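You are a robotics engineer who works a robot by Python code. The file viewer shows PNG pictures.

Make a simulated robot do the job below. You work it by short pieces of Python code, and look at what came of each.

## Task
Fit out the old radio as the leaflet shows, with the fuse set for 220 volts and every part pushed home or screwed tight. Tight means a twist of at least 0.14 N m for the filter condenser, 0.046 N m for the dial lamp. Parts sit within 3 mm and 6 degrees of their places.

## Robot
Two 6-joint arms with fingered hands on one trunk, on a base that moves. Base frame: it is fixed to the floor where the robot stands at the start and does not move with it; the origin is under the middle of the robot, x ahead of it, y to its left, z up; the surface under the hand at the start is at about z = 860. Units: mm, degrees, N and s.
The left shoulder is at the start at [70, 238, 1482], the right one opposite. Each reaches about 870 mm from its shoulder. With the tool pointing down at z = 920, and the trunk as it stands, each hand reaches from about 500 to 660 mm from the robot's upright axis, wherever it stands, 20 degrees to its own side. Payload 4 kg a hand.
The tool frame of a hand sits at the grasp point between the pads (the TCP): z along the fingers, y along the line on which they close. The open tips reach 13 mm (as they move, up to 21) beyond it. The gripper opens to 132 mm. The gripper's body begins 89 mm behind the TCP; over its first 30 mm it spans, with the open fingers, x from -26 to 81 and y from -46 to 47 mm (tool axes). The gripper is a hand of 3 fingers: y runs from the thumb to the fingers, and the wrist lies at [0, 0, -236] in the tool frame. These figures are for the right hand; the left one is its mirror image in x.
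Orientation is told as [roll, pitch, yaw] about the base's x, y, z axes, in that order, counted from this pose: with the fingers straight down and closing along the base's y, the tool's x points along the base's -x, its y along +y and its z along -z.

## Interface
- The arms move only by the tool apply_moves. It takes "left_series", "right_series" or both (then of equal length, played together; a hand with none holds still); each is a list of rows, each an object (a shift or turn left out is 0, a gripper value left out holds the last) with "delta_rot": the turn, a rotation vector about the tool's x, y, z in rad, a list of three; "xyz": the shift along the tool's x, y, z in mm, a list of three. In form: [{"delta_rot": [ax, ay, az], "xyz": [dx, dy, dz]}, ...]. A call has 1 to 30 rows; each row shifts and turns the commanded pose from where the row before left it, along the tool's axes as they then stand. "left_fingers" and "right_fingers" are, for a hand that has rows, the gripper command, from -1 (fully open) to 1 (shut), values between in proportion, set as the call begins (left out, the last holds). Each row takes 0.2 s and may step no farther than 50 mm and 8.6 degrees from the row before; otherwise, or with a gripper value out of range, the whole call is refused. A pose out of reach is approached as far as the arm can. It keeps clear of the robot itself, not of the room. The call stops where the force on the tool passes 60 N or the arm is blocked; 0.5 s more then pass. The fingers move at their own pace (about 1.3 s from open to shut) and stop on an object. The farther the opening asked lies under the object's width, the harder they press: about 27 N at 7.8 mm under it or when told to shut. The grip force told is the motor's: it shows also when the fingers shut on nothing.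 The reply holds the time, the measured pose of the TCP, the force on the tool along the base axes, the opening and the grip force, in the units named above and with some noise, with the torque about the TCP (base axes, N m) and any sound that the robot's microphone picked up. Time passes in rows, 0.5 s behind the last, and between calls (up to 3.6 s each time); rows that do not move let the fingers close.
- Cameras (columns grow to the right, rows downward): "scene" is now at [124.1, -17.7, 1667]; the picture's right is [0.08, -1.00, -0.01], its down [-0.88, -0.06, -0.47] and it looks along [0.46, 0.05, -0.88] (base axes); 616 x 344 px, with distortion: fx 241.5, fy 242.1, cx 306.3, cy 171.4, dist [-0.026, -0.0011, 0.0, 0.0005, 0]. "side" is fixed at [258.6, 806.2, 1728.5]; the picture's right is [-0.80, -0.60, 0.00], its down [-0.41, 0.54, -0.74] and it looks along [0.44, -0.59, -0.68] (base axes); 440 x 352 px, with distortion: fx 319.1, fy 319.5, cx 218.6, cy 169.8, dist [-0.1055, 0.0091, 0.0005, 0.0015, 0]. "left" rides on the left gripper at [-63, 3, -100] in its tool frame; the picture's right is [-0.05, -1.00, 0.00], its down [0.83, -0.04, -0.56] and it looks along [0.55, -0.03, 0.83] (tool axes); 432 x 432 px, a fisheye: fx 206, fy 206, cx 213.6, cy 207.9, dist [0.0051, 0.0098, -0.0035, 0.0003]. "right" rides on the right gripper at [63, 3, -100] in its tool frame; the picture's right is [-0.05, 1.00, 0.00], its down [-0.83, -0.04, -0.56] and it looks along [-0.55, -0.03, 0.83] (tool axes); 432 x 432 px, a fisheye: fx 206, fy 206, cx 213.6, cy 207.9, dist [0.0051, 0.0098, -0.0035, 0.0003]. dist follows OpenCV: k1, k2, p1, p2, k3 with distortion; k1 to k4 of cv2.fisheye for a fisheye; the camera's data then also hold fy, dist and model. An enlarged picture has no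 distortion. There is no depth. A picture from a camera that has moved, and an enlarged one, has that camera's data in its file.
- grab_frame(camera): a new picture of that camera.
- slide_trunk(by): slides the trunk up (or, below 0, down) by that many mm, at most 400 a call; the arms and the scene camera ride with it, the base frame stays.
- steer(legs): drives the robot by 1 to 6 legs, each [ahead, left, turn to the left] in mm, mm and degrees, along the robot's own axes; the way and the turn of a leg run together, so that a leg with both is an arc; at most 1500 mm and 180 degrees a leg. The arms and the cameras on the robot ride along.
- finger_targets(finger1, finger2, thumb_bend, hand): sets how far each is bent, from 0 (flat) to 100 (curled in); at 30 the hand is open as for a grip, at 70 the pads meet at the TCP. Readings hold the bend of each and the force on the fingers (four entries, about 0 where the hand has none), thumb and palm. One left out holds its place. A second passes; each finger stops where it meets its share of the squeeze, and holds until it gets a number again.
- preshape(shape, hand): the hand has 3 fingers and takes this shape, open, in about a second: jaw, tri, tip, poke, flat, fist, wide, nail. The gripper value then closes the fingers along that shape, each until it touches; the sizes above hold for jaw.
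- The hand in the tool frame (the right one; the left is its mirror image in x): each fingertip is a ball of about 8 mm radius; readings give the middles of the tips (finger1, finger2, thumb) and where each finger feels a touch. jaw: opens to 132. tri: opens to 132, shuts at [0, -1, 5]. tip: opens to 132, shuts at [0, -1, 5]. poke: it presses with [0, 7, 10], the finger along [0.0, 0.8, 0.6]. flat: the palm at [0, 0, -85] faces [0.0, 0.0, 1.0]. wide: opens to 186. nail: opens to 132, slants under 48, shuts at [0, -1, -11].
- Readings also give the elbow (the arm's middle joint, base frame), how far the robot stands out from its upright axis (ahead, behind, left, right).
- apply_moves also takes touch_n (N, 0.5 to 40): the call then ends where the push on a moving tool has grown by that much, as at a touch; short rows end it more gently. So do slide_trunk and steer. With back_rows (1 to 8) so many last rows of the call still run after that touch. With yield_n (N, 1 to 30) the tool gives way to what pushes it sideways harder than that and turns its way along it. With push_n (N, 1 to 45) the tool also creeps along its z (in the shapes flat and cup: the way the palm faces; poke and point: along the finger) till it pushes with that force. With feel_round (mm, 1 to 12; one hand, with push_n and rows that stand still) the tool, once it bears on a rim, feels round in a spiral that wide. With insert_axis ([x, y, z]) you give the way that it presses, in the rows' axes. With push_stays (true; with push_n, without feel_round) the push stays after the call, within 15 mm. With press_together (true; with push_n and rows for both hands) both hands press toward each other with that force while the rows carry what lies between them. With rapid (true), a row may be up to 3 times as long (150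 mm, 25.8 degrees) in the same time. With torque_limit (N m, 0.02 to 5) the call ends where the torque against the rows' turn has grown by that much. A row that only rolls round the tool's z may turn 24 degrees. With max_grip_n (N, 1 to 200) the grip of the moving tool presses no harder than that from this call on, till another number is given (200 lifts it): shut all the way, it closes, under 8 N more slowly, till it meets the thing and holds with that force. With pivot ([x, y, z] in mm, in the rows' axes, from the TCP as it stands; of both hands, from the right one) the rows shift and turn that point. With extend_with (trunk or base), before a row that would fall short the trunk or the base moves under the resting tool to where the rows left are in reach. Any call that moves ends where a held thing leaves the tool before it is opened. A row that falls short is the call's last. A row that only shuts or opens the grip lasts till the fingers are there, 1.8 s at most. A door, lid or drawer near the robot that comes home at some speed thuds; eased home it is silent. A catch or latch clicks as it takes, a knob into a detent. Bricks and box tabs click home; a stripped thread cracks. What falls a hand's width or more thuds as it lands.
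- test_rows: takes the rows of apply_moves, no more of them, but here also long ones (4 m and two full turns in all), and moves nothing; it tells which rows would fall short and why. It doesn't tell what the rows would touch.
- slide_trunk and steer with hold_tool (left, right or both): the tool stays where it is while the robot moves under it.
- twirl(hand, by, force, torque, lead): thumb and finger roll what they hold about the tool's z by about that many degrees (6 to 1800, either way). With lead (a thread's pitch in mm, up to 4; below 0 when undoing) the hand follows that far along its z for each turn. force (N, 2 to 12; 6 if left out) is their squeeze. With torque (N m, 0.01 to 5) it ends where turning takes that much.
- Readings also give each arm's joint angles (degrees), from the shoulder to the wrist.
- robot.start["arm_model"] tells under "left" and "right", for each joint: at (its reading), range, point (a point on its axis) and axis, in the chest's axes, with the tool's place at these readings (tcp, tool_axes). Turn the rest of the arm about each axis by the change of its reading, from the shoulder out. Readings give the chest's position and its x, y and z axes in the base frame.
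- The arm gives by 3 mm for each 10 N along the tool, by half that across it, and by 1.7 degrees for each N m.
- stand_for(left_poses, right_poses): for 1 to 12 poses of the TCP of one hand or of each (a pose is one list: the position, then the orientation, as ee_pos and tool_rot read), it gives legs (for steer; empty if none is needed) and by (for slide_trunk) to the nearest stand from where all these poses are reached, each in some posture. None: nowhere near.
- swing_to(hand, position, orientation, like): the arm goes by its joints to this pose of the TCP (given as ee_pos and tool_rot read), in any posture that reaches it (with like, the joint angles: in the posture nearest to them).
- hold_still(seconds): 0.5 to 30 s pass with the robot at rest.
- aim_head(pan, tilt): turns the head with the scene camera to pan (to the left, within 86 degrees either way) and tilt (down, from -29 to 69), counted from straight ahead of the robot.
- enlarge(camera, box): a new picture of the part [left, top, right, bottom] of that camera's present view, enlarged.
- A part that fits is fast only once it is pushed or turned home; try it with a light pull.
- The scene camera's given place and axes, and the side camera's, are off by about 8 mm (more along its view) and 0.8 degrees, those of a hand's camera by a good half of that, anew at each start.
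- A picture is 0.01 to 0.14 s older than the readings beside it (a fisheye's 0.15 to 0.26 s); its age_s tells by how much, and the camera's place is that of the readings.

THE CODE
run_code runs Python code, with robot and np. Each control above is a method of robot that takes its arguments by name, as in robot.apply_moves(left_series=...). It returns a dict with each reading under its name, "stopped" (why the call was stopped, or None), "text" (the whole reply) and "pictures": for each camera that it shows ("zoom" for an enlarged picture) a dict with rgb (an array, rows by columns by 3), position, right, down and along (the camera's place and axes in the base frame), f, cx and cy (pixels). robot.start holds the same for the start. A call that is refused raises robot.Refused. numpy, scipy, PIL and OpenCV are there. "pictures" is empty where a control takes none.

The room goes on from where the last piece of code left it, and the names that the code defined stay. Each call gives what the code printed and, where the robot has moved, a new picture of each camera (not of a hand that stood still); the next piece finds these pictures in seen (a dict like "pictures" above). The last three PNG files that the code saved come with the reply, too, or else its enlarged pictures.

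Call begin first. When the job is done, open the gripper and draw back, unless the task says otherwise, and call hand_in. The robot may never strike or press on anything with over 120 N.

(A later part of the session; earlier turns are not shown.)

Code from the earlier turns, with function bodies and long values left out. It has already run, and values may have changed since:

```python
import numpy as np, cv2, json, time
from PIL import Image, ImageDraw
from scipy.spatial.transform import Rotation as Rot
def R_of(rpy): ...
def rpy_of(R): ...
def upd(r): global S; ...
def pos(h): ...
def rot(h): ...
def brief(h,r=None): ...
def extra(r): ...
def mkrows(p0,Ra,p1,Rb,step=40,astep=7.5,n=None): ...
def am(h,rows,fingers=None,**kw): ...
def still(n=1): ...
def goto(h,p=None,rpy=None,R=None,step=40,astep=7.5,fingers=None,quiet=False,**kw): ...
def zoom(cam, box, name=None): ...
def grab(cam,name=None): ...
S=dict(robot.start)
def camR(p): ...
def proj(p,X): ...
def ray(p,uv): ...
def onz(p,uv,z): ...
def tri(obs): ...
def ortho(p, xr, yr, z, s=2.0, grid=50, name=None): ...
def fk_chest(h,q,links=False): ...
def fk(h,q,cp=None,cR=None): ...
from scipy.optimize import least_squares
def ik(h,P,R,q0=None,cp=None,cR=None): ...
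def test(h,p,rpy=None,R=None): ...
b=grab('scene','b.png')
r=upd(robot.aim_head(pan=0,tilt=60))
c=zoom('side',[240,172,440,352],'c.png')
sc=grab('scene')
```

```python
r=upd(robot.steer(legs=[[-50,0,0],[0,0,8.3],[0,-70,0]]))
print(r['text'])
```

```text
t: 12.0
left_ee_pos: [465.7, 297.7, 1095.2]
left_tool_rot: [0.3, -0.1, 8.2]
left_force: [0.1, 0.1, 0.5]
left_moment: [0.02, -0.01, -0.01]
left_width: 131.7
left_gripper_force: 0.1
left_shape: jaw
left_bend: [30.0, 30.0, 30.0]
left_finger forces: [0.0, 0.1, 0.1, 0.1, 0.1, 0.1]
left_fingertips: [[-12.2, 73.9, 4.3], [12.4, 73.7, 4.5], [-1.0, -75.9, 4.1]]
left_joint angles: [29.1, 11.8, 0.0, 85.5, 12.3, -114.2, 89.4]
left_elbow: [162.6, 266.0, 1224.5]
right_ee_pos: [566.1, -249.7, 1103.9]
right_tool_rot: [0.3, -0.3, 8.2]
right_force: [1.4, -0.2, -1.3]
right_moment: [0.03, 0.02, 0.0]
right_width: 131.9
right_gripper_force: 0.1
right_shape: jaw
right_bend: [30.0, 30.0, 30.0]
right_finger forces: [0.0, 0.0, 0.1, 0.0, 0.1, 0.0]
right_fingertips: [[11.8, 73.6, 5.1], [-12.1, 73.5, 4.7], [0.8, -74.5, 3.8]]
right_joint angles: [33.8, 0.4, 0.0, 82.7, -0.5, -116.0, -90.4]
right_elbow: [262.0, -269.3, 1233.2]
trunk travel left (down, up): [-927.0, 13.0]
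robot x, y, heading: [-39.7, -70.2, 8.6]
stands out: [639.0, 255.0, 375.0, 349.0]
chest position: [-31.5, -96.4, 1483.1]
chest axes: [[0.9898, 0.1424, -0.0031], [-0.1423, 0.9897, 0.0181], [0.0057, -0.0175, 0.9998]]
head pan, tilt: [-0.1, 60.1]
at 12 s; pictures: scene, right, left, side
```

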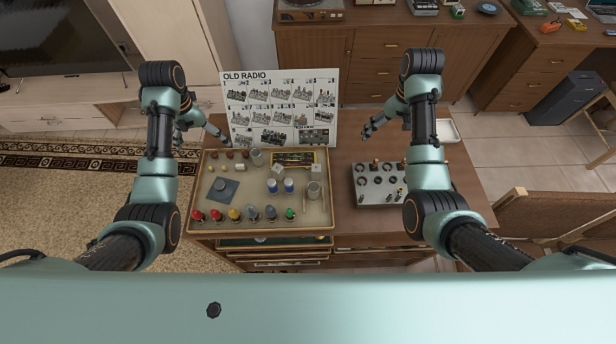

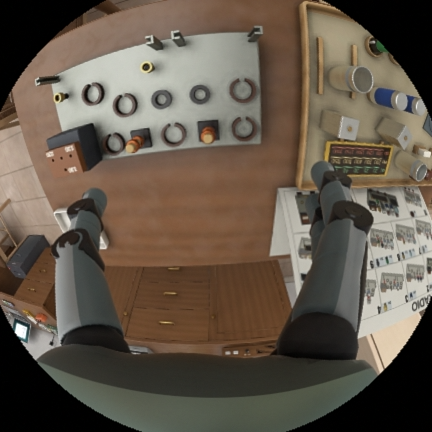

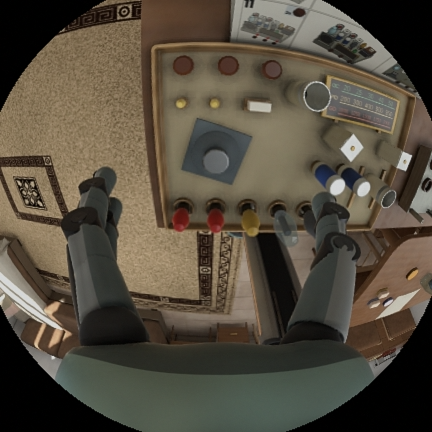

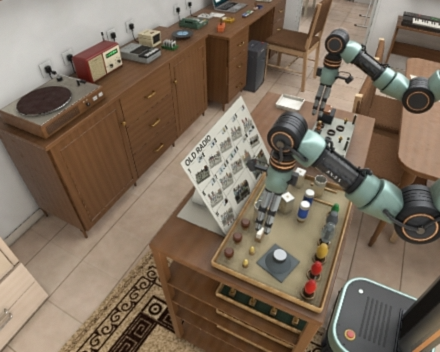

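```python
h3=r'''
TH=8.3
RW=Rot.from_euler('z',TH,degrees=True).as_matrix()
def pos(h): return RW.T@np.array(S[h+'_ee_pos'],float)
def rot(h): return RW.T@R_of(S[h+'_tool_rot'])
def force(h): return RW.T@np.array(S[h+'_force'],float)
def moment(h): return RW.T@np.array(S[h+'_moment'],float)
def basepose():
    b=S['robot x, y, heading'];p=RW.T@np.array([b[0],b[1],0]);return np.array([p[0],p[1],b[2]-TH])
def brief(h,r=None):
    print(h,'t',S['t'],'pos',pos(h).round(1),'rot',rpy_of(rot(h)).round(1),'F',force(h).round(1),'M',moment(h).round(3),'w',S[h+'_width'],'g',S[h+'_gripper_force'],'stop',S.get('stopped'))
STD=set(robot.start.keys())
def extra(r):
    out=[l for l in r['text'].split('\n') if l.split(':')[0] not in STD and 'allow a turn' not in l]
    if out: print('   |',' / '.join(out))
CAL={}
def toW(p,cam):
    q=dict(p);q['cam']=cam
    q['position0']=RW.T@np.array(p['position'],float);q['R0']=camR(p)@RW
    return recal(q)
def recal(q):
    R=q['R0'];o=q['position0']
    if q['cam'] in CAL:
        c=CAL[q['cam']];o=o+R.T@c[:3];R=Rot.from_rotvec(c[3:6]).as_matrix().T@R
    q['position']=o;q['right'],q['down'],q['along']=R
    return q
def zoom(cam, box, name=None):
    r=robot.enlarge(camera=cam, box=[float(b) for b in box])
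    p=toW(r['pictures']['zoom'],cam)
    if name: Image.fromarray(p['rgb']).save(name)
    return p
def grab(cam,name=None):
    p=toW(robot.grab_frame(camera=cam)['pictures'][cam],cam)
    if name: Image.fromarray(p['rgb']).save(name)
    return p
def test(h,p,rpy=None,R=None):
    R=R_of(rpy) if R is None else R
    rows=mkrows(pos(h),rot(h),p,R,step=60,astep=15)
    r=robot.test_rows(**{h+'_series':rows})
    return r['text'].split('\n')[0]
'''
open('/workdir/h3.py','w').write(h3)
exec(h3)
brief('right');print(basepose())
for i in range(5):
    r=robot.grab_frame(camera='right');p=toW(r['pictures']['right'],'right');print(p['position'],p['along']*100,p['right']*100)
print(r['text'],r.keys())
for i in range(4):
    r=upd(robot.hold_still(seconds=0.5));brief('right');print(basepose())
for p in ([430,-330,1060],[400,-400,1050],[450,-480,1040],[480,-550,1040],[400,-250,1040],[530,-580,1000],[530,-580,950],[380,-400,1000]):
    print(p,test('right',p,[0,0,0]))
```

```text
right t 12.0 pos [ 524.1 -328.8 1103.9] rot [ 0.3 -0.3 -0.1] F [ 1.4 -0.4 -1.3] M [0.03 0.01 0.  ] w 131.9 g 0.1 stop None
[-49.42 -63.73   0.3 ]
[ 461.   -323.03 1203.8 ] [ 55.91  -2.54 -82.87] [ 5.31 99.86  0.52]
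[ 461.   -323.03 1203.8 ] [ 55.91  -2.54 -82.87] [ 5.31 99.86  0.52]
[ 461.   -323.03 1203.8 ] [ 55.91  -2.54 -82.87] [ 5.31 99.86  0.52]
[ 461.   -323.03 1203.8 ] [ 55.91  -2.54 -82.87] [ 5.31 99.86  0.52]
[ 461.   -323.03 1203.8 ] [ 55.91  -2.54 -82.87] [ 5.31 99.86  0.52]
taken dict_keys(['stopped', 'text', 'taken', 'pictures'])
right t 12.5 pos [ 523.9 -324.4 1106.4] rot [ 0.  -0.2  0. ] F [-0.6 -0.1 -0.5] M [ 0.03 -0.    0.01] w 131.9 g 0.0 stop None
[-44.92 -62.67  -0.3 ]
right t 13.1 pos [ 523.1 -323.3 1105.3] rot [-0.1 -0.2 -0. ] F [ 0.1 -0.8 -0.1] M [-0.04  0.03  0.03] w 131.9 g 0.0 stop None
[-44.95 -62.87  -0.3 ]
right t 13.6 pos [ 523.5 -322.5 1106.4] rot [-0.  -0.3 -0.1] F [-0.6 -0.3 -0.1] M [ 0.    0.01 -0.01] w 131.9 g 0.1 stop None
[-44.85 -62.88  -0.3 ]
right t 14.1 pos [ 523.6 -322.8 1106.3] rot [ 0.1 -0.3 -0.1] F [ 0.4 -0.7  0.1] M [ 0.01  0.01 -0.03] w 131.9 g 0.1 stop None
[-44.85 -62.88  -0.3 ]
[430, -330, 1060] right hand would fall short: row 1, 2 (row 1: joint 5 at its end (1 is at the shoulder); short by 44.0 mm and 0.0 degrees; no clear posture reaches the last pose from here; it does with the base 71.0 mm ahead and 71.0 to the left; it does with the tool turned by [15.0, 2.0, 0.0] degrees about the base axes; with extend_with the robot looks for a place from which the rows are in reach)
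[400, -400, 1050] right hand would fall short: row 1, 2 (row 1: joint 5 at its end (1 is at the shoulder); short by 44.0 mm and 0.0 degrees; another posture of the arm reaches the last pose; with extend_with the robot looks for a place from which the rows are in reach)
[450, -480, 1040] every row is in reach
[480, -550, 1040] every row is in reach
[400, -250, 1040] right hand would fall short: row 1, 2, 3 (row 1: joint 5 at its end (1 is at the shoulder); short by 44.0 mm and 0.0 degrees; no clear posture reaches the last pose from here; it does with the base 0.0 mm ahead and 100.0 to the left; it does with the tool turned by [15.0, 2.0, 0.0] degrees about the base axes; with extend_with the robot looks for a place from which the rows are in reach)
[530, -580, 1000] every row is in reach
[530, -580, 950] right hand would fall short: row 6 (row 6: joint 3 at its end (1 is at the shoulder); short by 18.0 mm and 0.0 degrees; the last pose is in reach with the trunk moved by -50.0 mm; with extend_with the robot looks for a place from which the rows are in reach)
[380, -400, 1000] every row is in reach
at 14 s; pictures: scene, right, left, side
```

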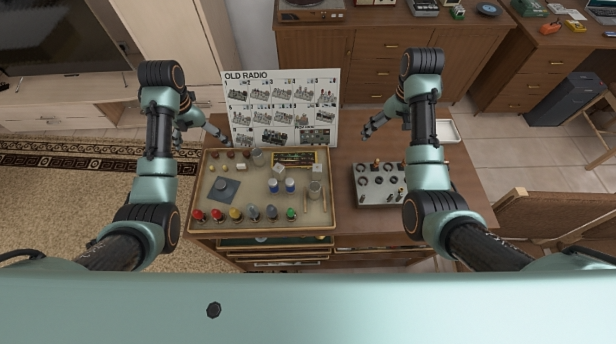

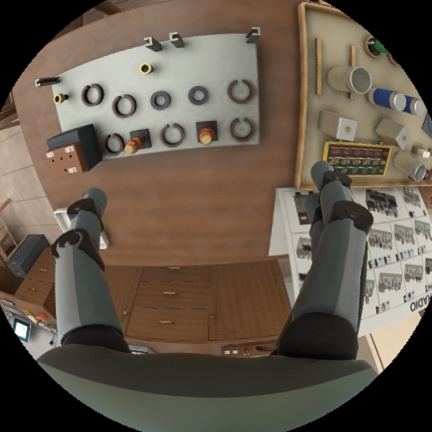

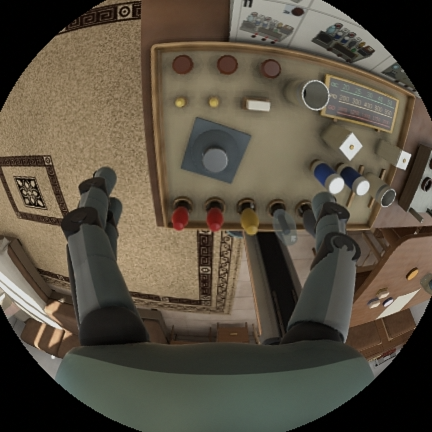

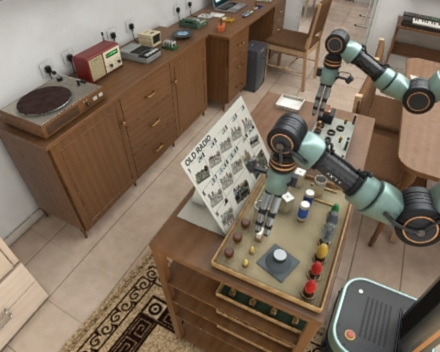

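```python
h4=r'''
def zoomat(cam,X,px=100,name=None,ref=None):
    p=ref if ref is not None else grab(cam)
    u,v=proj(p,X)[0];H,W=p['rgb'].shape[:2]
    hx=px/2;hy=px/2*H/W
    u=min(max(u,hx),W-hx);v=min(max(v,hy),H-hy)
    return zoom(cam,[u-hx,v-hy,u+hx,v+hy],name)
def settle(t=0.5):
    return upd(robot.hold_still(seconds=t))
def montage(ims,name,cols=None):
    ims=[i['rgb'] if isinstance(i,dict) else i for i in ims]
    cols=cols or len(ims);H=max(i.shape[0] for i in ims);W=max(i.shape[1] for i in ims);rows=-(-len(ims)//cols)
    M=np.zeros((rows*H,cols*W,3),np.uint8)
    for k,i in enumerate(ims): M[k//cols*H:k//cols*H+i.shape[0],k%cols*W:k%cols*W+i.shape[1]]=i
    Image.fromarray(M).save(name)
def orthom(ps,xr,yr,z,s=2.0,grid=50,name=None):
    # mosaic of several pictures, each pixel from the picture where it is most central
    H=int((xr[1]-xr[0])*s);W=int((yr[1]-yr[0])*s)
    xs=xr[1]-(np.arange(H))/s;ys=yr[1]-(np.arange(W))/s
    XX,YY=np.meshgrid(xs,ys,indexing='ij');P=np.stack([XX.ravel(),YY.ravel(),np.full(XX.size,z)],1)
    best=np.full((H,W),1e9);im=np.zeros((H,W,3),np.uint8)
    for p in ps:
        uv=proj(p,P).reshape(H,W,2).astype(np.float32);h,w=p['rgb'].shape[:2]
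        sc=np.maximum(abs(uv[...,0]-w/2)/(w/2-1),abs(uv[...,1]-h/2)/(h/2-1));sc[sc>1]=1e8
        if 'model' in p: sc=sc+10
        t=cv2.remap(p['rgb'],uv[...,0],uv[...,1],cv2.INTER_CUBIC);m=(sc<best)&(sc<1e7);im[m]=t[m];best[m]=sc[m]
    if grid:
        for x in np.arange(np.ceil(xr[0]/grid)*grid,xr[1],grid):
            v=int(round((xr[1]-x)*s));ov=im.copy();cv2.line(ov,(0,v),(W,v),(0,255,255),1);im=cv2.addWeighted(im,.75,ov,.25,0);cv2.putText(im,'%g'%x,(2,v-2),0,0.38,(255,255,0),1,cv2.LINE_AA)
        for y in np.arange(np.ceil(yr[0]/grid)*grid,yr[1],grid):
            u=int(round((yr[1]-y)*s));ov=im.copy();cv2.line(ov,(u,0),(u,H),(0,255,255),1);im=cv2.addWeighted(im,.75,ov,.25,0);cv2.putText(im,'%g'%y,(u+2,11),0,0.38,(255,255,0),1,cv2.LINE_AA)
    if name: Image.fromarray(im).save(name)
    return im
def survey(cam,pts,px=110):
    b=grab(cam);out=[b]
    for X in pts:
        u,v=proj(b,X)[0]
        if cam in('left','right') and np.hypot(u-214,v-208)>195: continue
        try: out.append(zoomat(cam,X,px,ref=b))
        except Exception as e: print('skip',X,str(e)[:80])
    return out
'''
open('/workdir/h4.py','w').write(h4)
exec(h4)
goto('right',[500,-430,1050],[0,0,0]);settle(1);brief('right')
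CH=[[x,y,885] for x in (405,465,530) for y in (-285,-355,-430,-505,-580)]
V1=survey('right',CH,100)
orthom(V1,[340,600],[-650,-220],885,s=3,grid=20,name='a.png');
```

```text
right t 15.4 pos [ 500.3 -429.9 1051. ] rot [-0.  -0.3 -0.1] F [ 0.2 -0.3  0.7] M [-0.01  0.    0.02] w 131.9 g 0.0 stop None
right t 16.4 pos [ 500.6 -431.8 1049.5] rot [-0.  -0.3 -0.1] F [ 0.3  0.2 -0.1] M [-0.   -0.02 -0.01] w 131.9 g 0.2 stop None
at 16 s; pictures: scene, right, side, a.png
```

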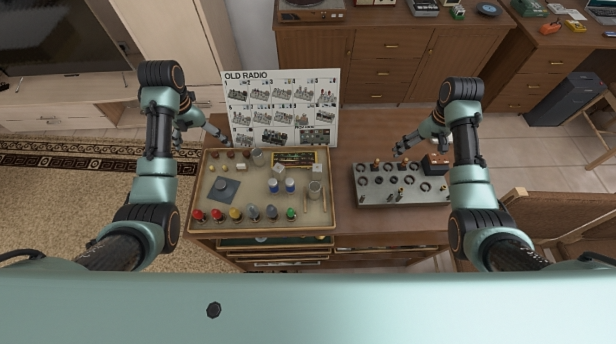

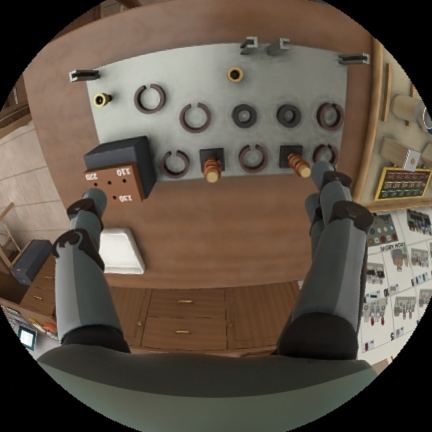

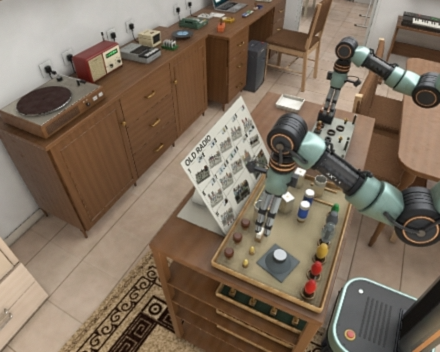

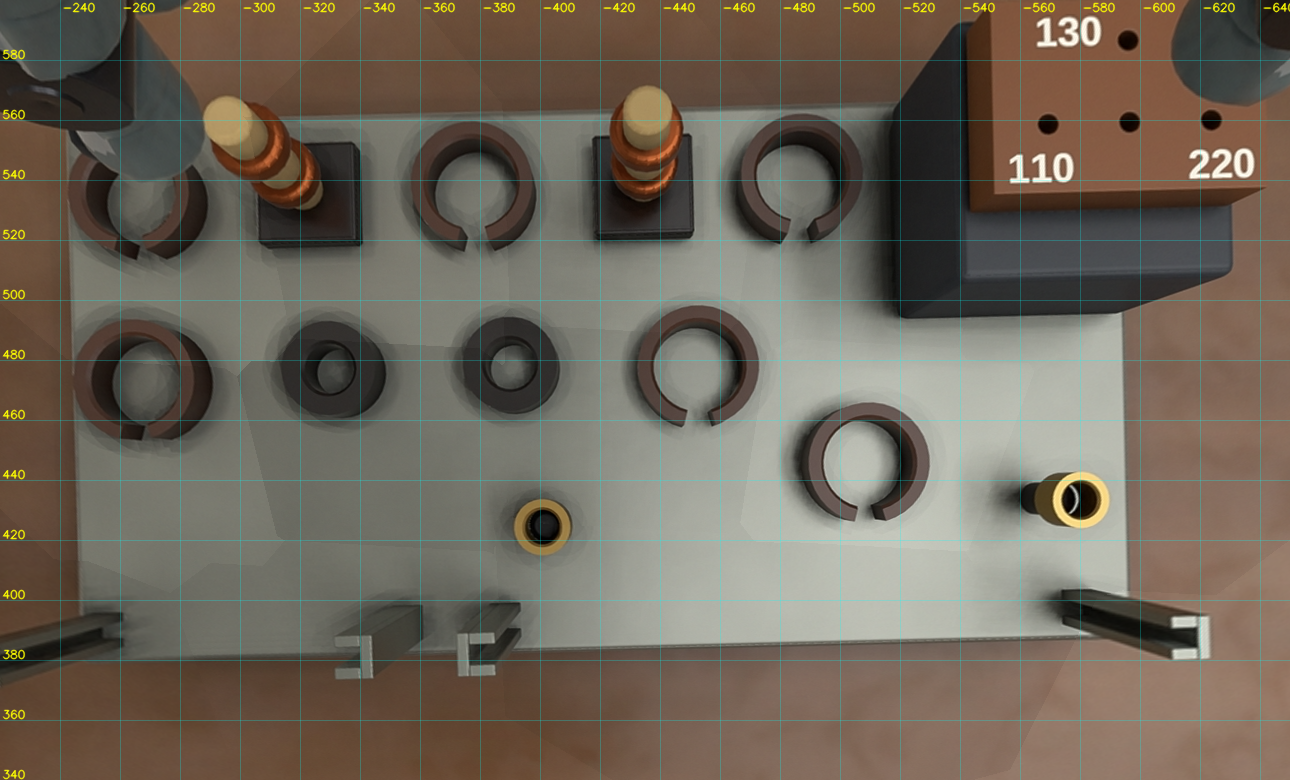

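```python
for i in range(4):
    settle(0.5);brief('right')
FE0=dict(lampA=[425,-401,900],lampB=[434,-562,915],coilA=[537,-322,935],coilB=[539,-434,935],fuse=[540,-553,940],nutA=[476,-330,890],nutB=[478,-390,890])
views=[]
def take():
    settle(1.5);v=survey('right',list(FE0.values()),80);views.append(v);brief('right')
take()
for p,rpy in [([480,-400,1040],[0,0,60]),([480,-480,1040],[0,0,-60]),([470,-450,1030],[0,0,-120]),([480,-420,1040],[0,0,-180])]:
    t=test('right',p,rpy);print(t)
    if 'every' in t: goto('right',p,rpy,quiet=True);take()
montage([v[0] for v in views],'a.png',3)
```

```text
right t 16.9 pos [ 501.  -431.5 1049.7] rot [-0.  -0.3 -0.1] F [-0.4  0.4 -0.6] M [ 0.02 -0.    0.01] w 131.9 g 0.0 stop None
right t 17.4 pos [ 501.  -431.5 1049.7] rot [-0.  -0.3 -0.1] F [-0.5  1.  -0.3] M [-0.   -0.02 -0.03] w 131.9 g 0.1 stop None
right t 17.9 pos [ 500.9 -431.6 1049.7] rot [-0.  -0.3 -0.1] F [ 0.3 -0.7  0.2] M [0.01 0.02 0.01] w 131.9 g 0.0 stop None
right t 18.4 pos [ 500.8 -431.6 1049.7] rot [-0.  -0.3 -0.1] F [-0.2  1.6  0.2] M [ 0.01 -0.   -0.03] w 131.9 g 0.0 stop None
right t 19.9 pos [ 500.9 -431.6 1049.7] rot [-0.  -0.3 -0.1] F [0.9 0.3 0.3] M [ 0.01 -0.   -0.01] w 131.9 g 0.0 stop None
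every row is in reach
right t 23.6 pos [ 478.1 -398.8 1039.7] rot [ 0.4  0.  59.7] F [ 0.4 -0.4 -0.5] M [-0.03 -0.01 -0.01] w 131.9 g 0.1 stop None
every row is in reach
right t 28.7 pos [ 480.7 -482.  1039.6] rot [ -0.1  -0.1 -59.4] F [ 0.5 -0.9  0.3] M [ 0.    0.02 -0.02] w 131.9 g 0.0 stop None
every row is in reach
right t 32.6 pos [ 470.5 -448.3 1030.9] rot [  -0.1   -0.1 -120. ] F [-0.2 -0.3  0.7] M [-0.01  0.    0.04] w 131.9 g 0.1 stop None
every row is in reach
right t 36.5 pos [ 479.3 -419.6 1038.4] rot [  0.    0.  179.6] F [ 0.6 -0.4 -0.9] M [-0.01  0.01  0.01] w 131.9 g 0.0 stop None
at 36 s; pictures: scene, right, side, a.png
```

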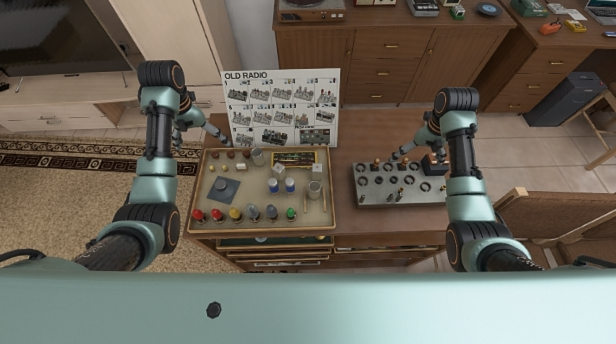

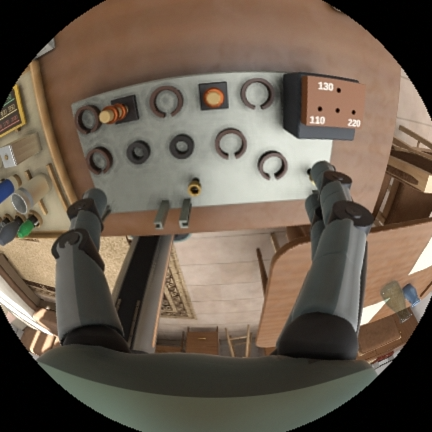

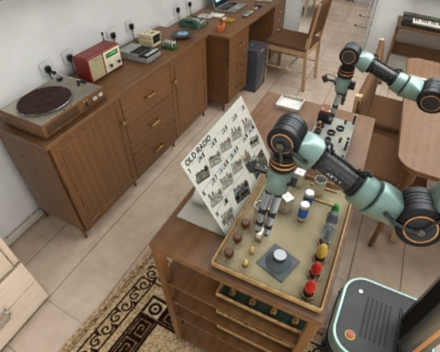

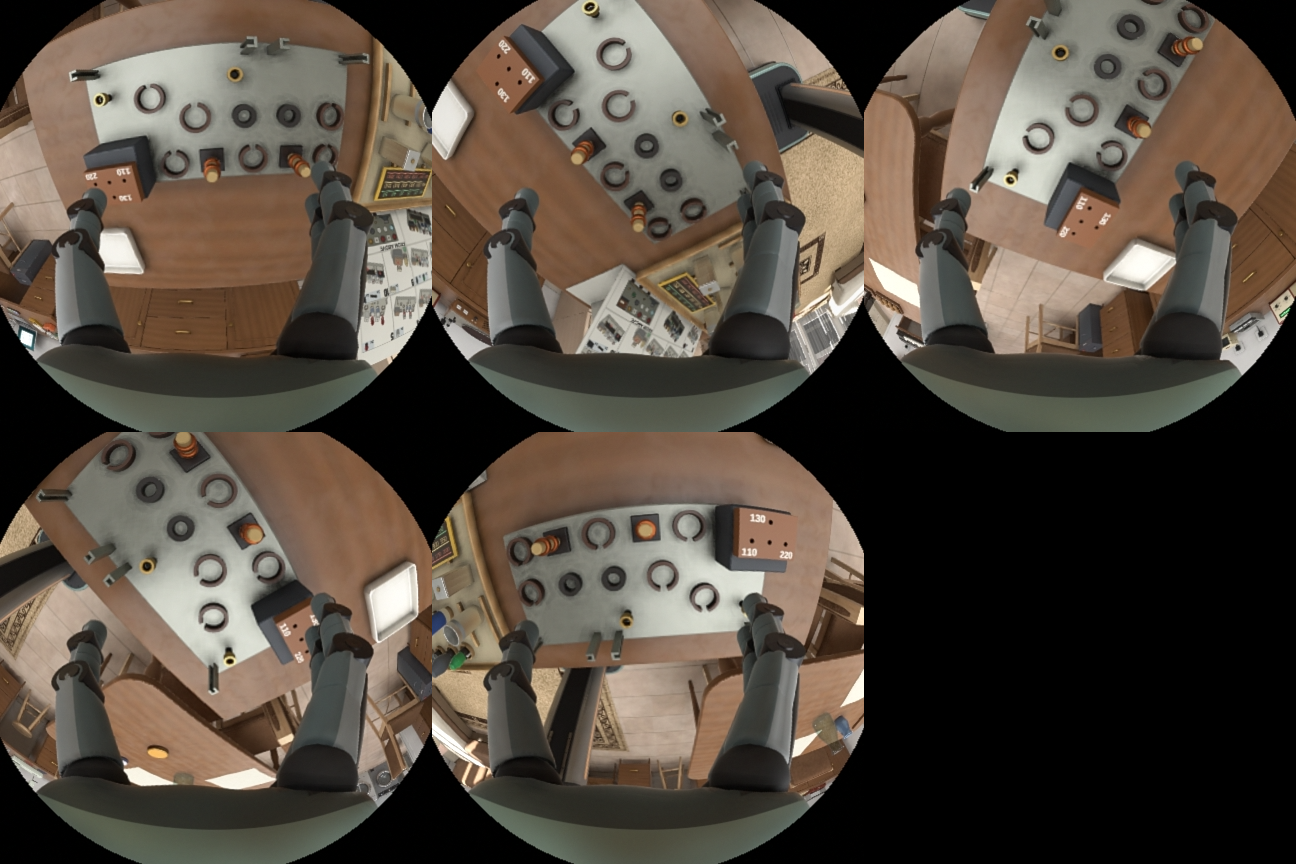

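```python
for p,rpy in [([500,-460,1020],[0,20,-170]),([480,-470,1030],[20,0,-90]),([470,-470,1020],[-20,0,-80]),([470,-450,1030],[0,-25,0]),([470,-480,1010],[22,0,0]),([470,-440,1010],[-20,0,0]),([470,-440,1000],[0,0,0])]:
    t=test('right',p,rpy);print(t)
    if 'every' in t: goto('right',p,rpy,quiet=True);take()
montage([v[0] for v in views[5:]],'a.png',4)
# rough triangulation from the first five
off=lambda k,u,v:(u-432*(k%3),v-432*(k//3))
man=dict(lampA=[(235,75),(680,119),(1060,52),(148,566),(627,620)],coilB=[(212,176),(579,159),(1143,131),(254,534),(645,529)],coilA=[(304,171),(638,226),(1194,45),(184,446),(539,548)],
 f0=[(109,183),(509,69),(1083,220),None,(769,542)],lampB=[(101,100),(590,8),(1011,179),(229,658),None],nutA=[(288,115),(670,180),(1131,27),(150,489),(570,583)],nutB=[(244,115),(646,145),(1107,66),(180,528),(613,578)])
for n,l in man.items():
    print(n,tri([(views[k][0],off(k,*q)) for k,q in enumerate(l) if q]))
```

```text
every row is in reach
right t 39.2 pos [ 501.2 -459.6 1020.5] rot [   0.    20.2 -170.1] F [ 0.1 -0.1  0.3] M [ 0.02  0.02 -0.04] w 131.9 g 0.0 stop None
every row is in reach
right t 43.2 pos [ 479.  -470.5 1030.4] rot [ 20.    0.1 -90.1] F [-0.4 -0.4  0.2] M [-0.02 -0.02  0.01] w 131.9 g 0.0 stop None
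every row is in reach
right t 46.5 pos [ 470.2 -469.5 1020. ] rot [-19.9  -0.2 -79.7] F [0.2 0.4 0.2] M [ 0.01 -0.02  0.01] w 131.9 g 0.1 stop None
every row is in reach
right t 50.9 pos [ 471.  -452.1 1030.8] rot [  0.1 -25.   -0.1] F [ 0.6  0.1 -0.7] M [ 0.01 -0.01 -0.01] w 131.9 g 0.2 stop None
every row is in reach
right t 54.5 pos [ 469.4 -479.2 1010.6] rot [21.7  0.1  0.1] F [ 0.7 -0.8 -0.1] M [-0.01  0.   -0.01] w 131.9 g 0.1 stop None
every row is in reach
right t 57.8 pos [ 469.4 -440.1 1010.5] rot [-19.7   0.1  -0.1] F [0.2 0.6 0.6] M [ 0.01 -0.01  0.01] w 132.0 g 0.0 stop None
every row is in reach
right t 60.5 pos [ 471.5 -439.5  997.4] rot [ 0.  -0.1  0. ] F [-0.6  0.1  0.3] M [0. 0. 0.] w 132.0 g 0.0 stop None
lampA (array([ 426.28, -399.73,  922.97]), array([4.73, 5.79, 5.01, 4.9 , 7.13]))
coilB (array([ 530.03, -428.39,  950.64]), array([5.42, 6.09, 5.24, 5.83, 7.82]))
coilA (array([ 524.99, -331.2 ,  958.05]), array([3.04, 5.68, 5.05, 5.83, 8.33]))
f0 (array([ 525.09, -543.76,  959.69]), array([4.76, 5.25, 3.58, 7.37]))
lampB (array([ 434.3 , -548.  ,  930.84]), array([2.84, 6.46, 3.38, 7.32]))
nutA (array([ 473.7 , -333.81,  905.32]), array([5.39, 6.83, 4.75, 5.89, 7.85]))
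nutB (array([ 474.02, -388.28,  905.48]), array([5.21, 7.59, 4.79, 5.91, 8.59]))
at 60 s; pictures: scene, right, side, a.png
```

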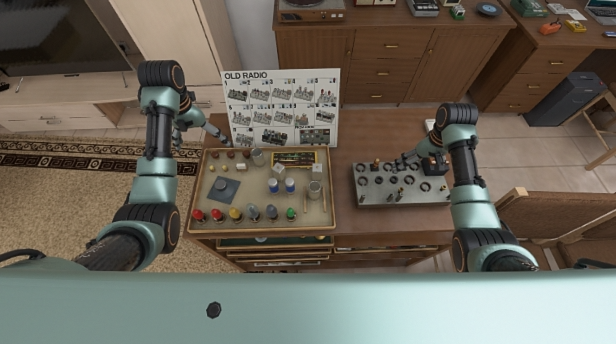

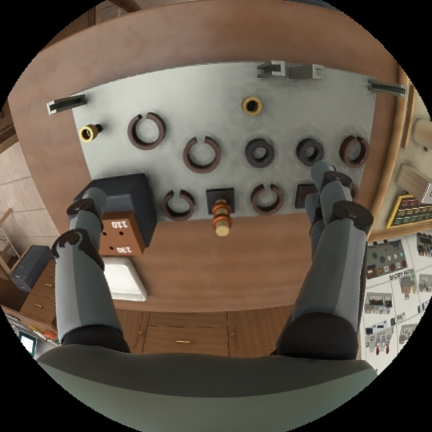

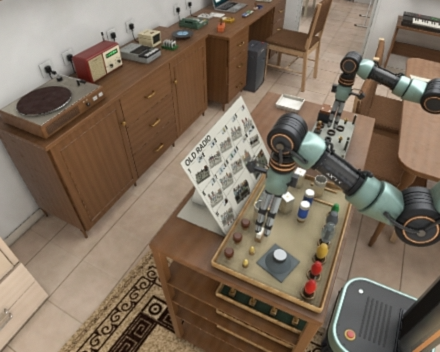

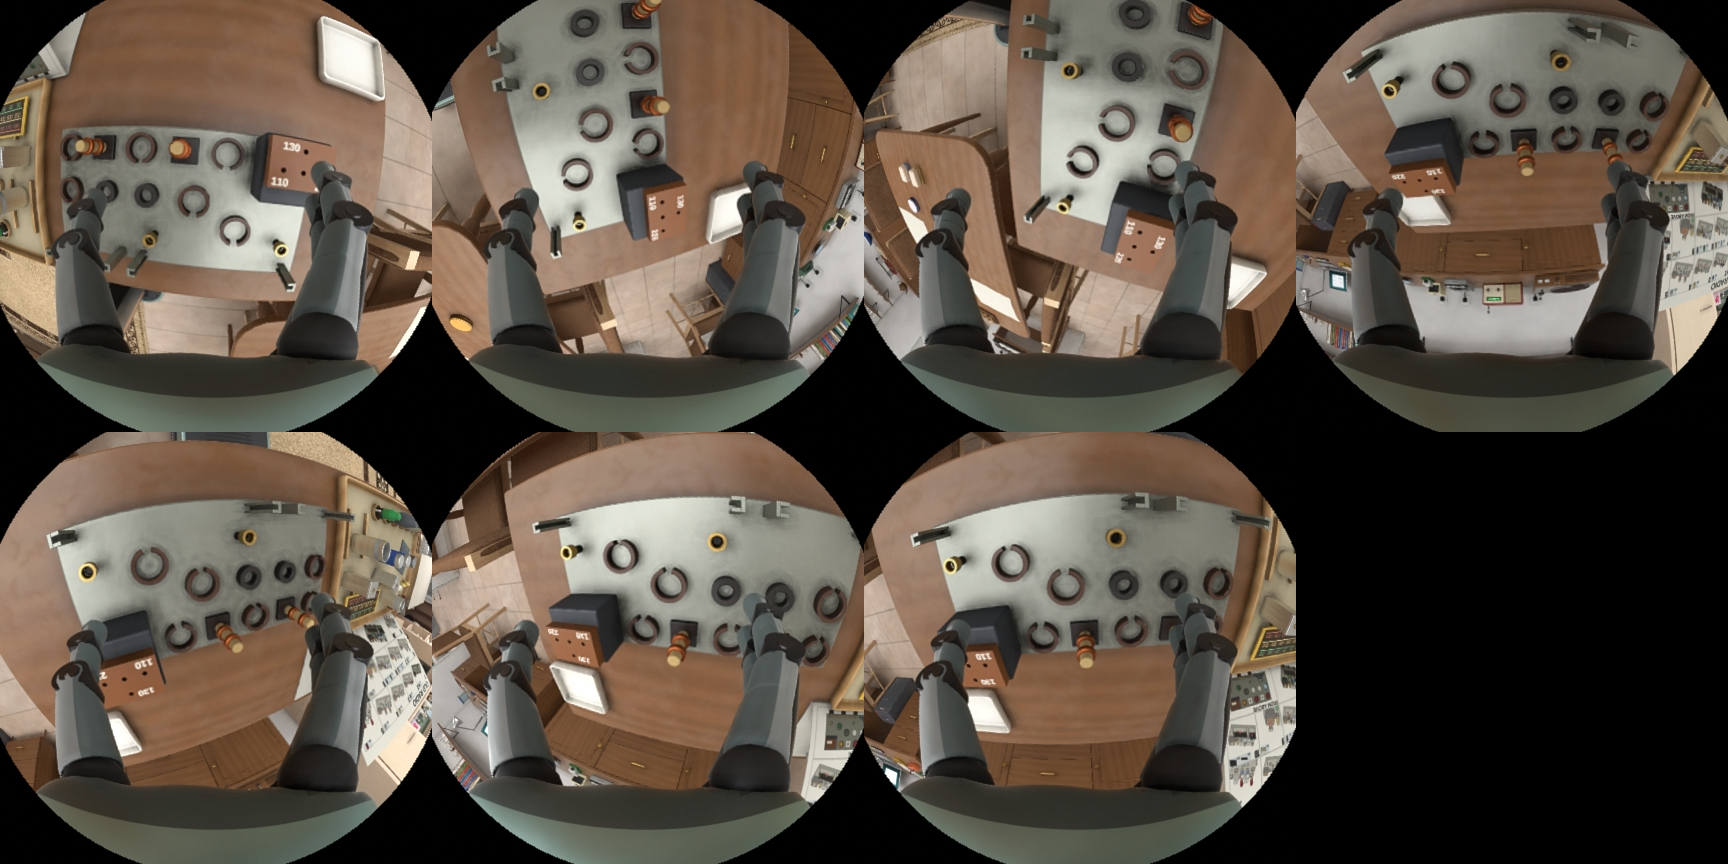

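```python
off2=lambda k,u,v:(u-432*(k%4),v-432*(k//4))
man2=dict(lampA=[(150,240),(541,91),(1070,71),(1561,61),(249,537),(717,541),(1116,537)],
 coilB=[(180,149),(661,105),(1183,131),(1528,170),(236,647),(676,660),(1086,661)],
 lampB=[(281,248),(579,222),(1065,207),(1389,91),(87,572),(569,552),(952,565)],
 nutB=[(146,194),(590,72),(1128,66),(1563,99),(248,577),(726,591),(1123,584)],
 f0=[(303,173),(666,217),(1139,232),(1427,181),(128,682),(579,644),(979,670)])
obs=[]
names=list(man.keys())
for n,l in man.items():
    obs+=[(n,k,off(k,*q)) for k,q in enumerate(l) if q]
for n,l in man2.items():
    obs+=[(n,k+5,off2(k,*q)) for k,q in enumerate(l) if q]
X0=np.array([tri([(views[k][0],uv) for m,k,uv in obs if m==n])[0] for n in names])
def f(x):
    CAL['right']=x[:6];X=x[6:].reshape(-1,3)
    for v in views: recal(v[0])
    return np.concatenate([proj(views[k][0],X[names.index(n)])[0]-uv for n,k,uv in obs])
s=least_squares(f,np.r_[np.zeros(6),X0.ravel()],loss='soft_l1',x_scale=np.r_[1,1,1,.005,.005,.005,np.ones(X0.size)])
res=f(s.x);print(s.x[:3],np.degrees(s.x[3:6]),res.std())
for n,X in zip(names,s.x[6:].reshape(-1,3)):print(n,X)
for v in views:
    for p in v: recal(p)
FE={n:X for n,X in zip(names,s.x[6:].reshape(-1,3))}
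montage([orthom(views[k],[FE['f0'][0]-35,FE['f0'][0]+35],[FE['f0'][1]-40,FE['f0'][1]+40],FE['f0'][2],s=4,grid=10) for k in range(12)],'a.png',4)
montage([orthom(views[k],[FE['lampA'][0]-15,FE['lampA'][0]+15],[FE['lampA'][1]-15,FE['lampA'][1]+15],FE['lampA'][2],s=8,grid=10) for k in range(12)],'b.png',6)
```

```text
[3.63 1.88 0.74] [ 0.25  0.71 -0.09] 1.9915988229111146
lampA [ 427.59 -399.95  925.02]
coilB [ 530.66 -427.63  954.43]
coilA [ 526.43 -327.96  955.01]
f0 [ 525.93 -536.56  966.48]
lampB [ 436.93 -550.47  924.61]
nutA [ 473.86 -333.6   906.17]
nutB [ 475.55 -387.91  906.63]
at 60 s; pictures: a.png, b.png
```

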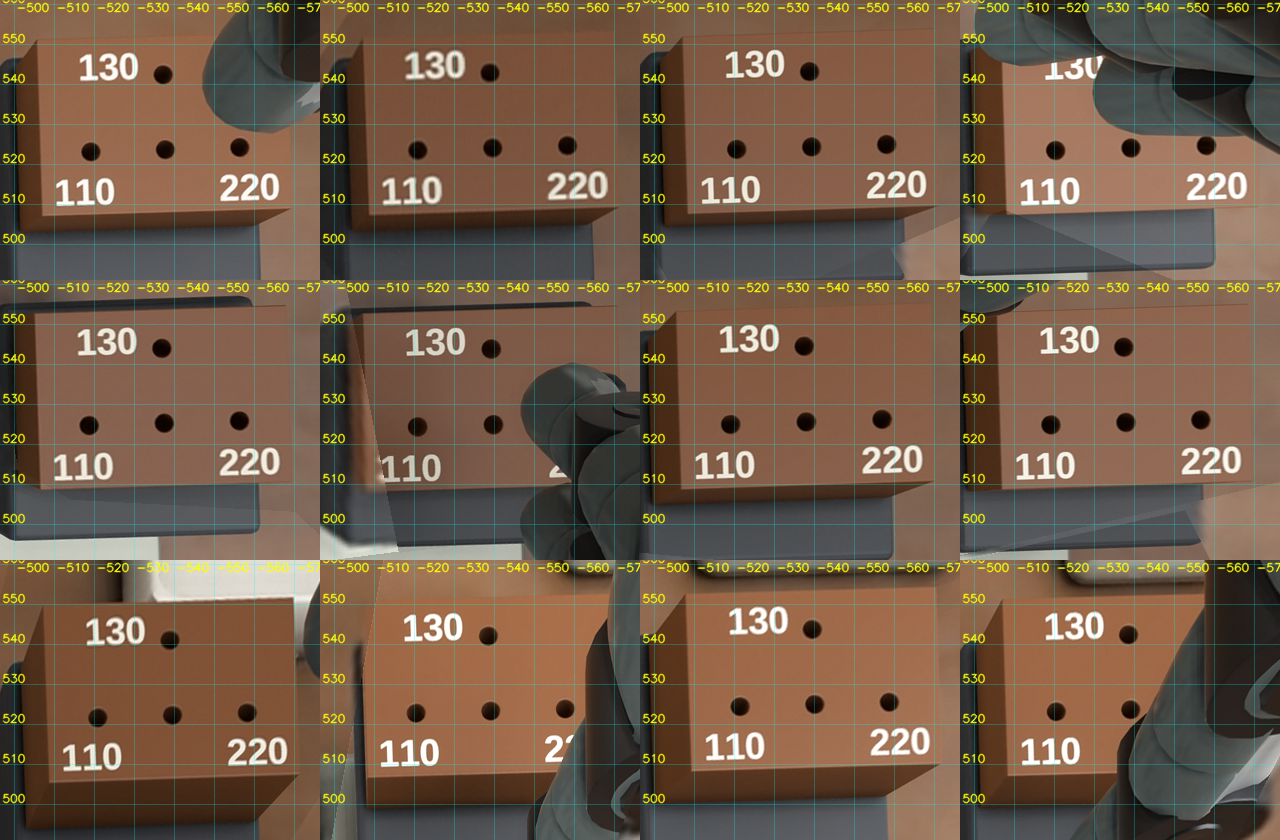

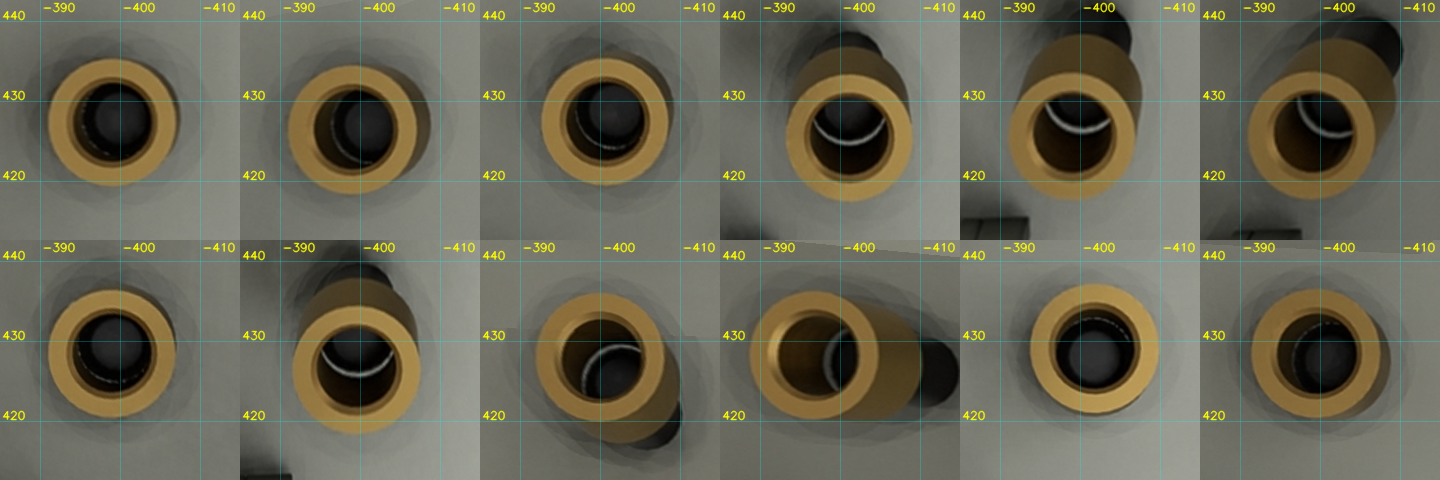

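```python
h5=r'''
from scipy.ndimage import map_coordinates, gaussian_filter1d
def basis(n):
    n=np.array(n,float);n/=np.linalg.norm(n);a=np.array([1.,0,0]) if abs(n[0])<.9 else np.array([0,1.,0])
    e1=a-n*(a@n);e1/=np.linalg.norm(e1);return e1,np.cross(n,e1),n
def circ(C,r,n=(0,0,1),N=60,a0=0,a1=360):
    e1,e2,n=basis(n);a=np.radians(np.linspace(a0,a1,N,endpoint=(a1-a0)<360))
    return np.array(C,float)+r*(np.cos(a)[:,None]*e1+np.sin(a)[:,None]*e2)
def bestpic(v,C,r,n=(0,0,1)):
    best=None
    for p in v:
        if 'model' in p: continue
        uv=proj(p,circ(C,r,n,12));h,w=p['rgb'].shape[:2]
        m=min(uv[:,0].min(),uv[:,1].min(),w-1-uv[:,0].max(),h-1-uv[:,1].max())
        if m>0:
            sc=np.ptp(uv[:,0])+np.ptp(uv[:,1])
            if best is None or sc>best[0]: best=(sc,p)
    return best[1] if best else None
def sample(p,P,ch):
    uv=proj(p,P.reshape(-1,3));im=p['rgb'].astype(np.float32)
    if ch is None:
        return np.stack([map_coordinates(im[...,c],[uv[:,1],uv[:,0]],order=1,mode='nearest') for c in range(3)],-1).reshape(P.shape)
    return map_coordinates(im@np.array(ch,np.float32),[uv[:,1],uv[:,0]],order=1,mode='nearest').reshape(P.shape[:-1])
def edgesearch(p,P0,D,w,ch=(.33,.33,.33),pol=0,thr=3,sig=None,M=61):
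    # P0 (N,3) points, D (N,3) directions; returns pixel points, ok, strength
    t=np.linspace(-w,w,M);P=P0[:,None,:]+t[None,:,None]*D[:,None,:]
    I=sample(p,P,ch)
    pxs=np.linalg.norm(proj(p,P[:,-1])-proj(p,P[:,0]),axis=1).mean()/(M-1)
    sg=(sig or 1.0)/pxs
    G=gaussian_filter1d(I,sg,axis=1,order=1,mode='nearest')/pxs
    G=np.linalg.norm(G,axis=2)/1.7 if ch is None else (G*pol if pol else abs(G))
    k=G[:,1:-1].argmax(1)+1;i=np.arange(len(k));a,b,c=G[i,k-1],G[i,k],G[i,k+1]
    den=a-2*b+c;d=np.where(den<0,0.5*(a-c)/np.where(den<0,den,-1),0)
    ok=(b>thr)&(b>=a)&(b>=c);tt=t[k]+np.clip(d,-1,1)*(t[1]-t[0])
    uv=proj(p,P0+tt[:,None]*D);h,wd=p['rgb'].shape[:2]
    ok&=(uv[:,0]>2)&(uv[:,1]>2)&(uv[:,0]<wd-3)&(uv[:,1]<h-3)
    return uv,ok,b
def cedges(p,C,r,w,n=(0,0,1),N=48,a0=0,a1=360,**kw):
    P=circ(C,r,n,N,a0,a1);D=(P-np.array(C))/r
    uv,ok,b=edgesearch(p,P,D,w,**kw);return uv[ok]
def onplane(p,uv,C,n):
    d=ray(p,uv);o=np.array(p['position'],float);n=np.array(n,float)
    return o+d*(((np.array(C)-o)@n)/(d@n))[:,None]
def fitc(p,C,r,ws=(2.5,1,.6),n=(0,0,1),fixr=False,**kw):
    C=np.array(C,float);e1,e2,nn=basis(n)
    for w in ws:
        uv=cedges(p,C,r,w,n,**kw)
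        if len(uv)<8: return None
        Q=onplane(p,uv,C,nn)-C;q=np.stack([Q@e1,Q@e2],1)
        s=least_squares(lambda x:np.linalg.norm(q-x[:2],axis=1)-(r if fixr else r+x[2]),np.zeros(3),loss='cauchy',f_scale=max(.08,w/8))
        C=C+s.x[0]*e1+s.x[1]*e2
        if not fixr: r=r+s.x[2]
    inl=abs(s.fun)<0.25
    return dict(C=C,r=r,uv=uv[inl],frac=inl.sum()/kw.get('N',48),p=p)
def draw(p,curves=(),pts=(),name=None,scale=1):
    im=p['rgb'].copy()
    if scale!=1: im=cv2.resize(im,None,fx=scale,fy=scale,interpolation=cv2.INTER_CUBIC)
    cols=[(0,255,0),(255,0,255),(0,255,255),(255,255,0),(255,80,0)]
    for i,c in enumerate(curves):
        uv=(proj(p,c)+.5)*scale-.5
        cv2.polylines(im,[np.round(np.clip(uv,-3000,3000)*16).astype(np.int32)],False,cols[i%5],1,cv2.LINE_AA,4)
    for q in pts:
        q=(np.array(q)+.5)*scale-.5
        cv2.circle(im,(int(round(q[0]*16)),int(round(q[1]*16))),16,(255,0,0),-1,cv2.LINE_AA,4)
    if name: Image.fromarray(im).save(name)
    return im
def ring(C,r,n=(0,0,1)): 
    c=circ(C,r,n,72);return np.vstack([c,c[:1]])
'''
open('/workdir/h5.py','w').write(h5)
exec(h5)
f0=np.array([525,-538,966.5])
CI=dict(f0=(f0,2.25,(1,0,0),1),f110=(f0+[-.5,19,0],2.25,(1,0,0),1),f220=(f0+[.5,-19,0],2.25,(1,0,0),1),f130=(f0+[19,.5,0],2.25,(1,0,0),1),
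 lampA=(FE['lampA'],8,(1,0,-1),-1),lampB=(FE['lampB'],8,(1,0,-1),-1),coilA=(FE['coilA'],6,(0,.5,.5),-1),coilB=(FE['coilB'],6,(0,.5,.5),-1))
def gather(ws):
    O=[]
    for k,v in enumerate(views):
        for n,(C,r,ch,pol) in CI.items():
            p=bestpic(v,C,r+1)
            if p is None: continue
            # coarse centre search
            best=None
            for dx in np.arange(-ws,ws+.1,1.):
                for dy in np.arange(-ws,ws+.1,1.):
                    c=np.array(C)+[dx,dy,0];P=np.stack([circ(c,r+.7,N=24),circ(c,r-.7,N=24)]);I=sample(p,P,ch);sc=np.percentile(pol*(I[0]-I[1]),25)
                    if best is None or sc>best[0]: best=(sc,c)
            g=fitc(p,best[1],r,ws=(1.2,.6),ch=ch,pol=pol,thr=2)
            if g and g['frac']>.7 and abs(g['r']-r)<.6: O.append((n,k,p,g['uv'],g['C'],g['r']))
    return O
O=gather(4)
print(len(O))
for n in CI: print(n,[(k,round(r,2)) for m,k,p,uv,C,r in O if m==n])
```

```text
82
f0 [(0, np.float64(2.3)), (1, np.float64(2.28)), (2, np.float64(2.34)), (3, np.float64(2.33)), (4, np.float64(2.32)), (5, np.float64(2.39)), (6, np.float64(2.35)), (7, np.float64(2.34)), (8, np.float64(2.28)), (9, np.float64(2.3)), (10, np.float64(2.3)), (11, np.float64(2.29))]
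f110 [(0, np.float64(2.3)), (1, np.float64(2.26)), (2, np.float64(2.33)), (3, np.float64(2.34)), (4, np.float64(2.33)), (5, np.float64(2.38)), (6, np.float64(2.34)), (7, np.float64(2.35)), (8, np.float64(2.29)), (9, np.float64(2.3)), (10, np.float64(2.3)), (11, np.float64(2.29))]
f220 [(0, np.float64(2.3)), (1, np.float64(2.28)), (2, np.float64(2.33)), (3, np.float64(2.31)), (4, np.float64(2.33)), (6, np.float64(2.34)), (7, np.float64(2.33)), (8, np.float64(2.28)), (9, np.float64(2.3)), (10, np.float64(2.29))]
f130 [(0, np.float64(2.3)), (1, np.float64(2.27)), (2, np.float64(2.33)), (4, np.float64(2.33)), (5, np.float64(2.39)), (6, np.float64(2.34)), (7, np.float64(2.35)), (8, np.float64(2.28)), (9, np.float64(2.3)), (10, np.float64(2.29)), (11, np.float64(2.29))]
lampA [(0, np.float64(7.96)), (1, np.float64(8.04)), (2, np.float64(7.93)), (3, np.float64(7.91)), (4, np.float64(7.92)), (5, np.float64(7.95)), (6, np.float64(7.96)), (7, np.float64(7.98)), (8, np.float64(8.02)), (9, np.float64(8.02)), (10, np.float64(8.05)), (11, np.float64(8.05))]
lampB [(0, np.float64(7.92)), (2, np.float64(7.94)), (3, np.float64(8.02)), (5, np.float64(8.06)), (6, np.float64(8.02)), (7, np.float64(7.99)), (8, np.float64(8.03)), (9, np.float64(7.98)), (11, np.float64(8.0))]
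coilA [(0, np.float64(6.08)), (1, np.float64(6.11)), (2, np.float64(6.04)), (4, np.float64(6.01)), (5, np.float64(6.05))]
coilB [(0, np.float64(6.03)), (1, np.float64(6.07)), (2, np.float64(6.03)), (4, np.float64(5.96)), (5, np.float64(6.07)), (6, np.float64(6.05)), (7, np.float64(6.08)), (8, np.float64(6.12)), (9, np.float64(6.11)), (10, np.float64(6.12)), (11, np.float64(6.11))]
at 60 s; pictures: none, as the robot has not moved
```

```python
cn=list(CI.keys())
def ba(O,extra_scale=False):
    UV=[proj(p,C)[0] for n,k,p,uv,C,r in O]
    def f(x):
        CAL['right']=x[:6];X=x[6:6+3*len(cn)].reshape(-1,3);out=[]
        for (n,k,p,uv,C,r),q in zip(O,UV):
            recal(p);Xn=X[cn.index(n)];d=ray(p,q)[0];v=Xn-p['position']
            out.append(v-d*(v@d))
        return np.concatenate(out)
    x0=np.r_[CAL['right'],np.array([CI[n][0] for n in cn]).ravel()]
    s=least_squares(f,x0,loss='soft_l1',f_scale=.3,x_scale=np.r_[1,1,1,.005,.005,.005,np.ones(3*len(cn))])
    res=f(s.x).reshape(-1,3)
    for v in views:
        for p in v: recal(p)
    return s,res
s,res=ba(O)
print(s.x[:3],np.degrees(s.x[3:6]),np.sqrt((res**2).sum(1).mean()))
for n,X in zip(cn,s.x[6:].reshape(-1,3)):print(n,X);CI[n]=(X,)+CI[n][1:]
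for k in range(12):
    rr=np.array([e for o,e in zip(O,res) if o[1]==k]);print(k,rr.mean(0),rr.std(0))
J=s.jac;cov=np.linalg.inv(J.T@J)*res.var();print(np.sqrt(np.diag(cov))[:9])
```

```text
[3.4  3.03 1.69] [ 0.58  0.77 -0.18] 0.9213167521585123
f0 [ 524.8  -539.41  965.34]
f110 [ 524.17 -520.62  965.36]
f220 [ 525.45 -558.01  965.36]
f130 [ 543.85 -538.94  964.98]
lampA [ 428.   -400.35  929.73]
lampB [ 437.03 -549.08  930.71]
coilA [ 526.99 -326.16  957.6 ]
coilB [ 530.23 -427.91  958.27]
0 [ 0.09 -0.74  0.31] [0.09 0.16 0.32]
1 [ 0.02 -0.05 -0.21] [0.45 0.33 0.11]
2 [ 0.1   0.63 -0.04] [0.17 0.31 0.21]
3 [ 0.85  0.41 -0.22] [0.18 0.29 0.08]
4 [ 0.03 -0.88  0.36] [0.14 0.37 0.33]
5 [ 0.11  0.4  -0.02] [0.15 0.14 0.25]
6 [-1.05 -0.68  0.01] [0.21 0.14 0.2 ]
7 [-0.44 -0.36  0.2 ] [0.15 0.12 0.21]
8 [0.76 0.95 0.18] [0.23 0.14 0.31]
9 [ 0.1  -0.35  0.1 ] [0.09 0.14 0.14]
10 [-0.52  0.9  -0.74] [0.28 0.47 0.29]
11 [-0.14  0.16 -0.06] [0.17 0.19 0.07]
[0.76 0.71 0.67 0.   0.   0.   0.52 0.68 0.84]
at 60 s; pictures: none, as the robot has not moved
```

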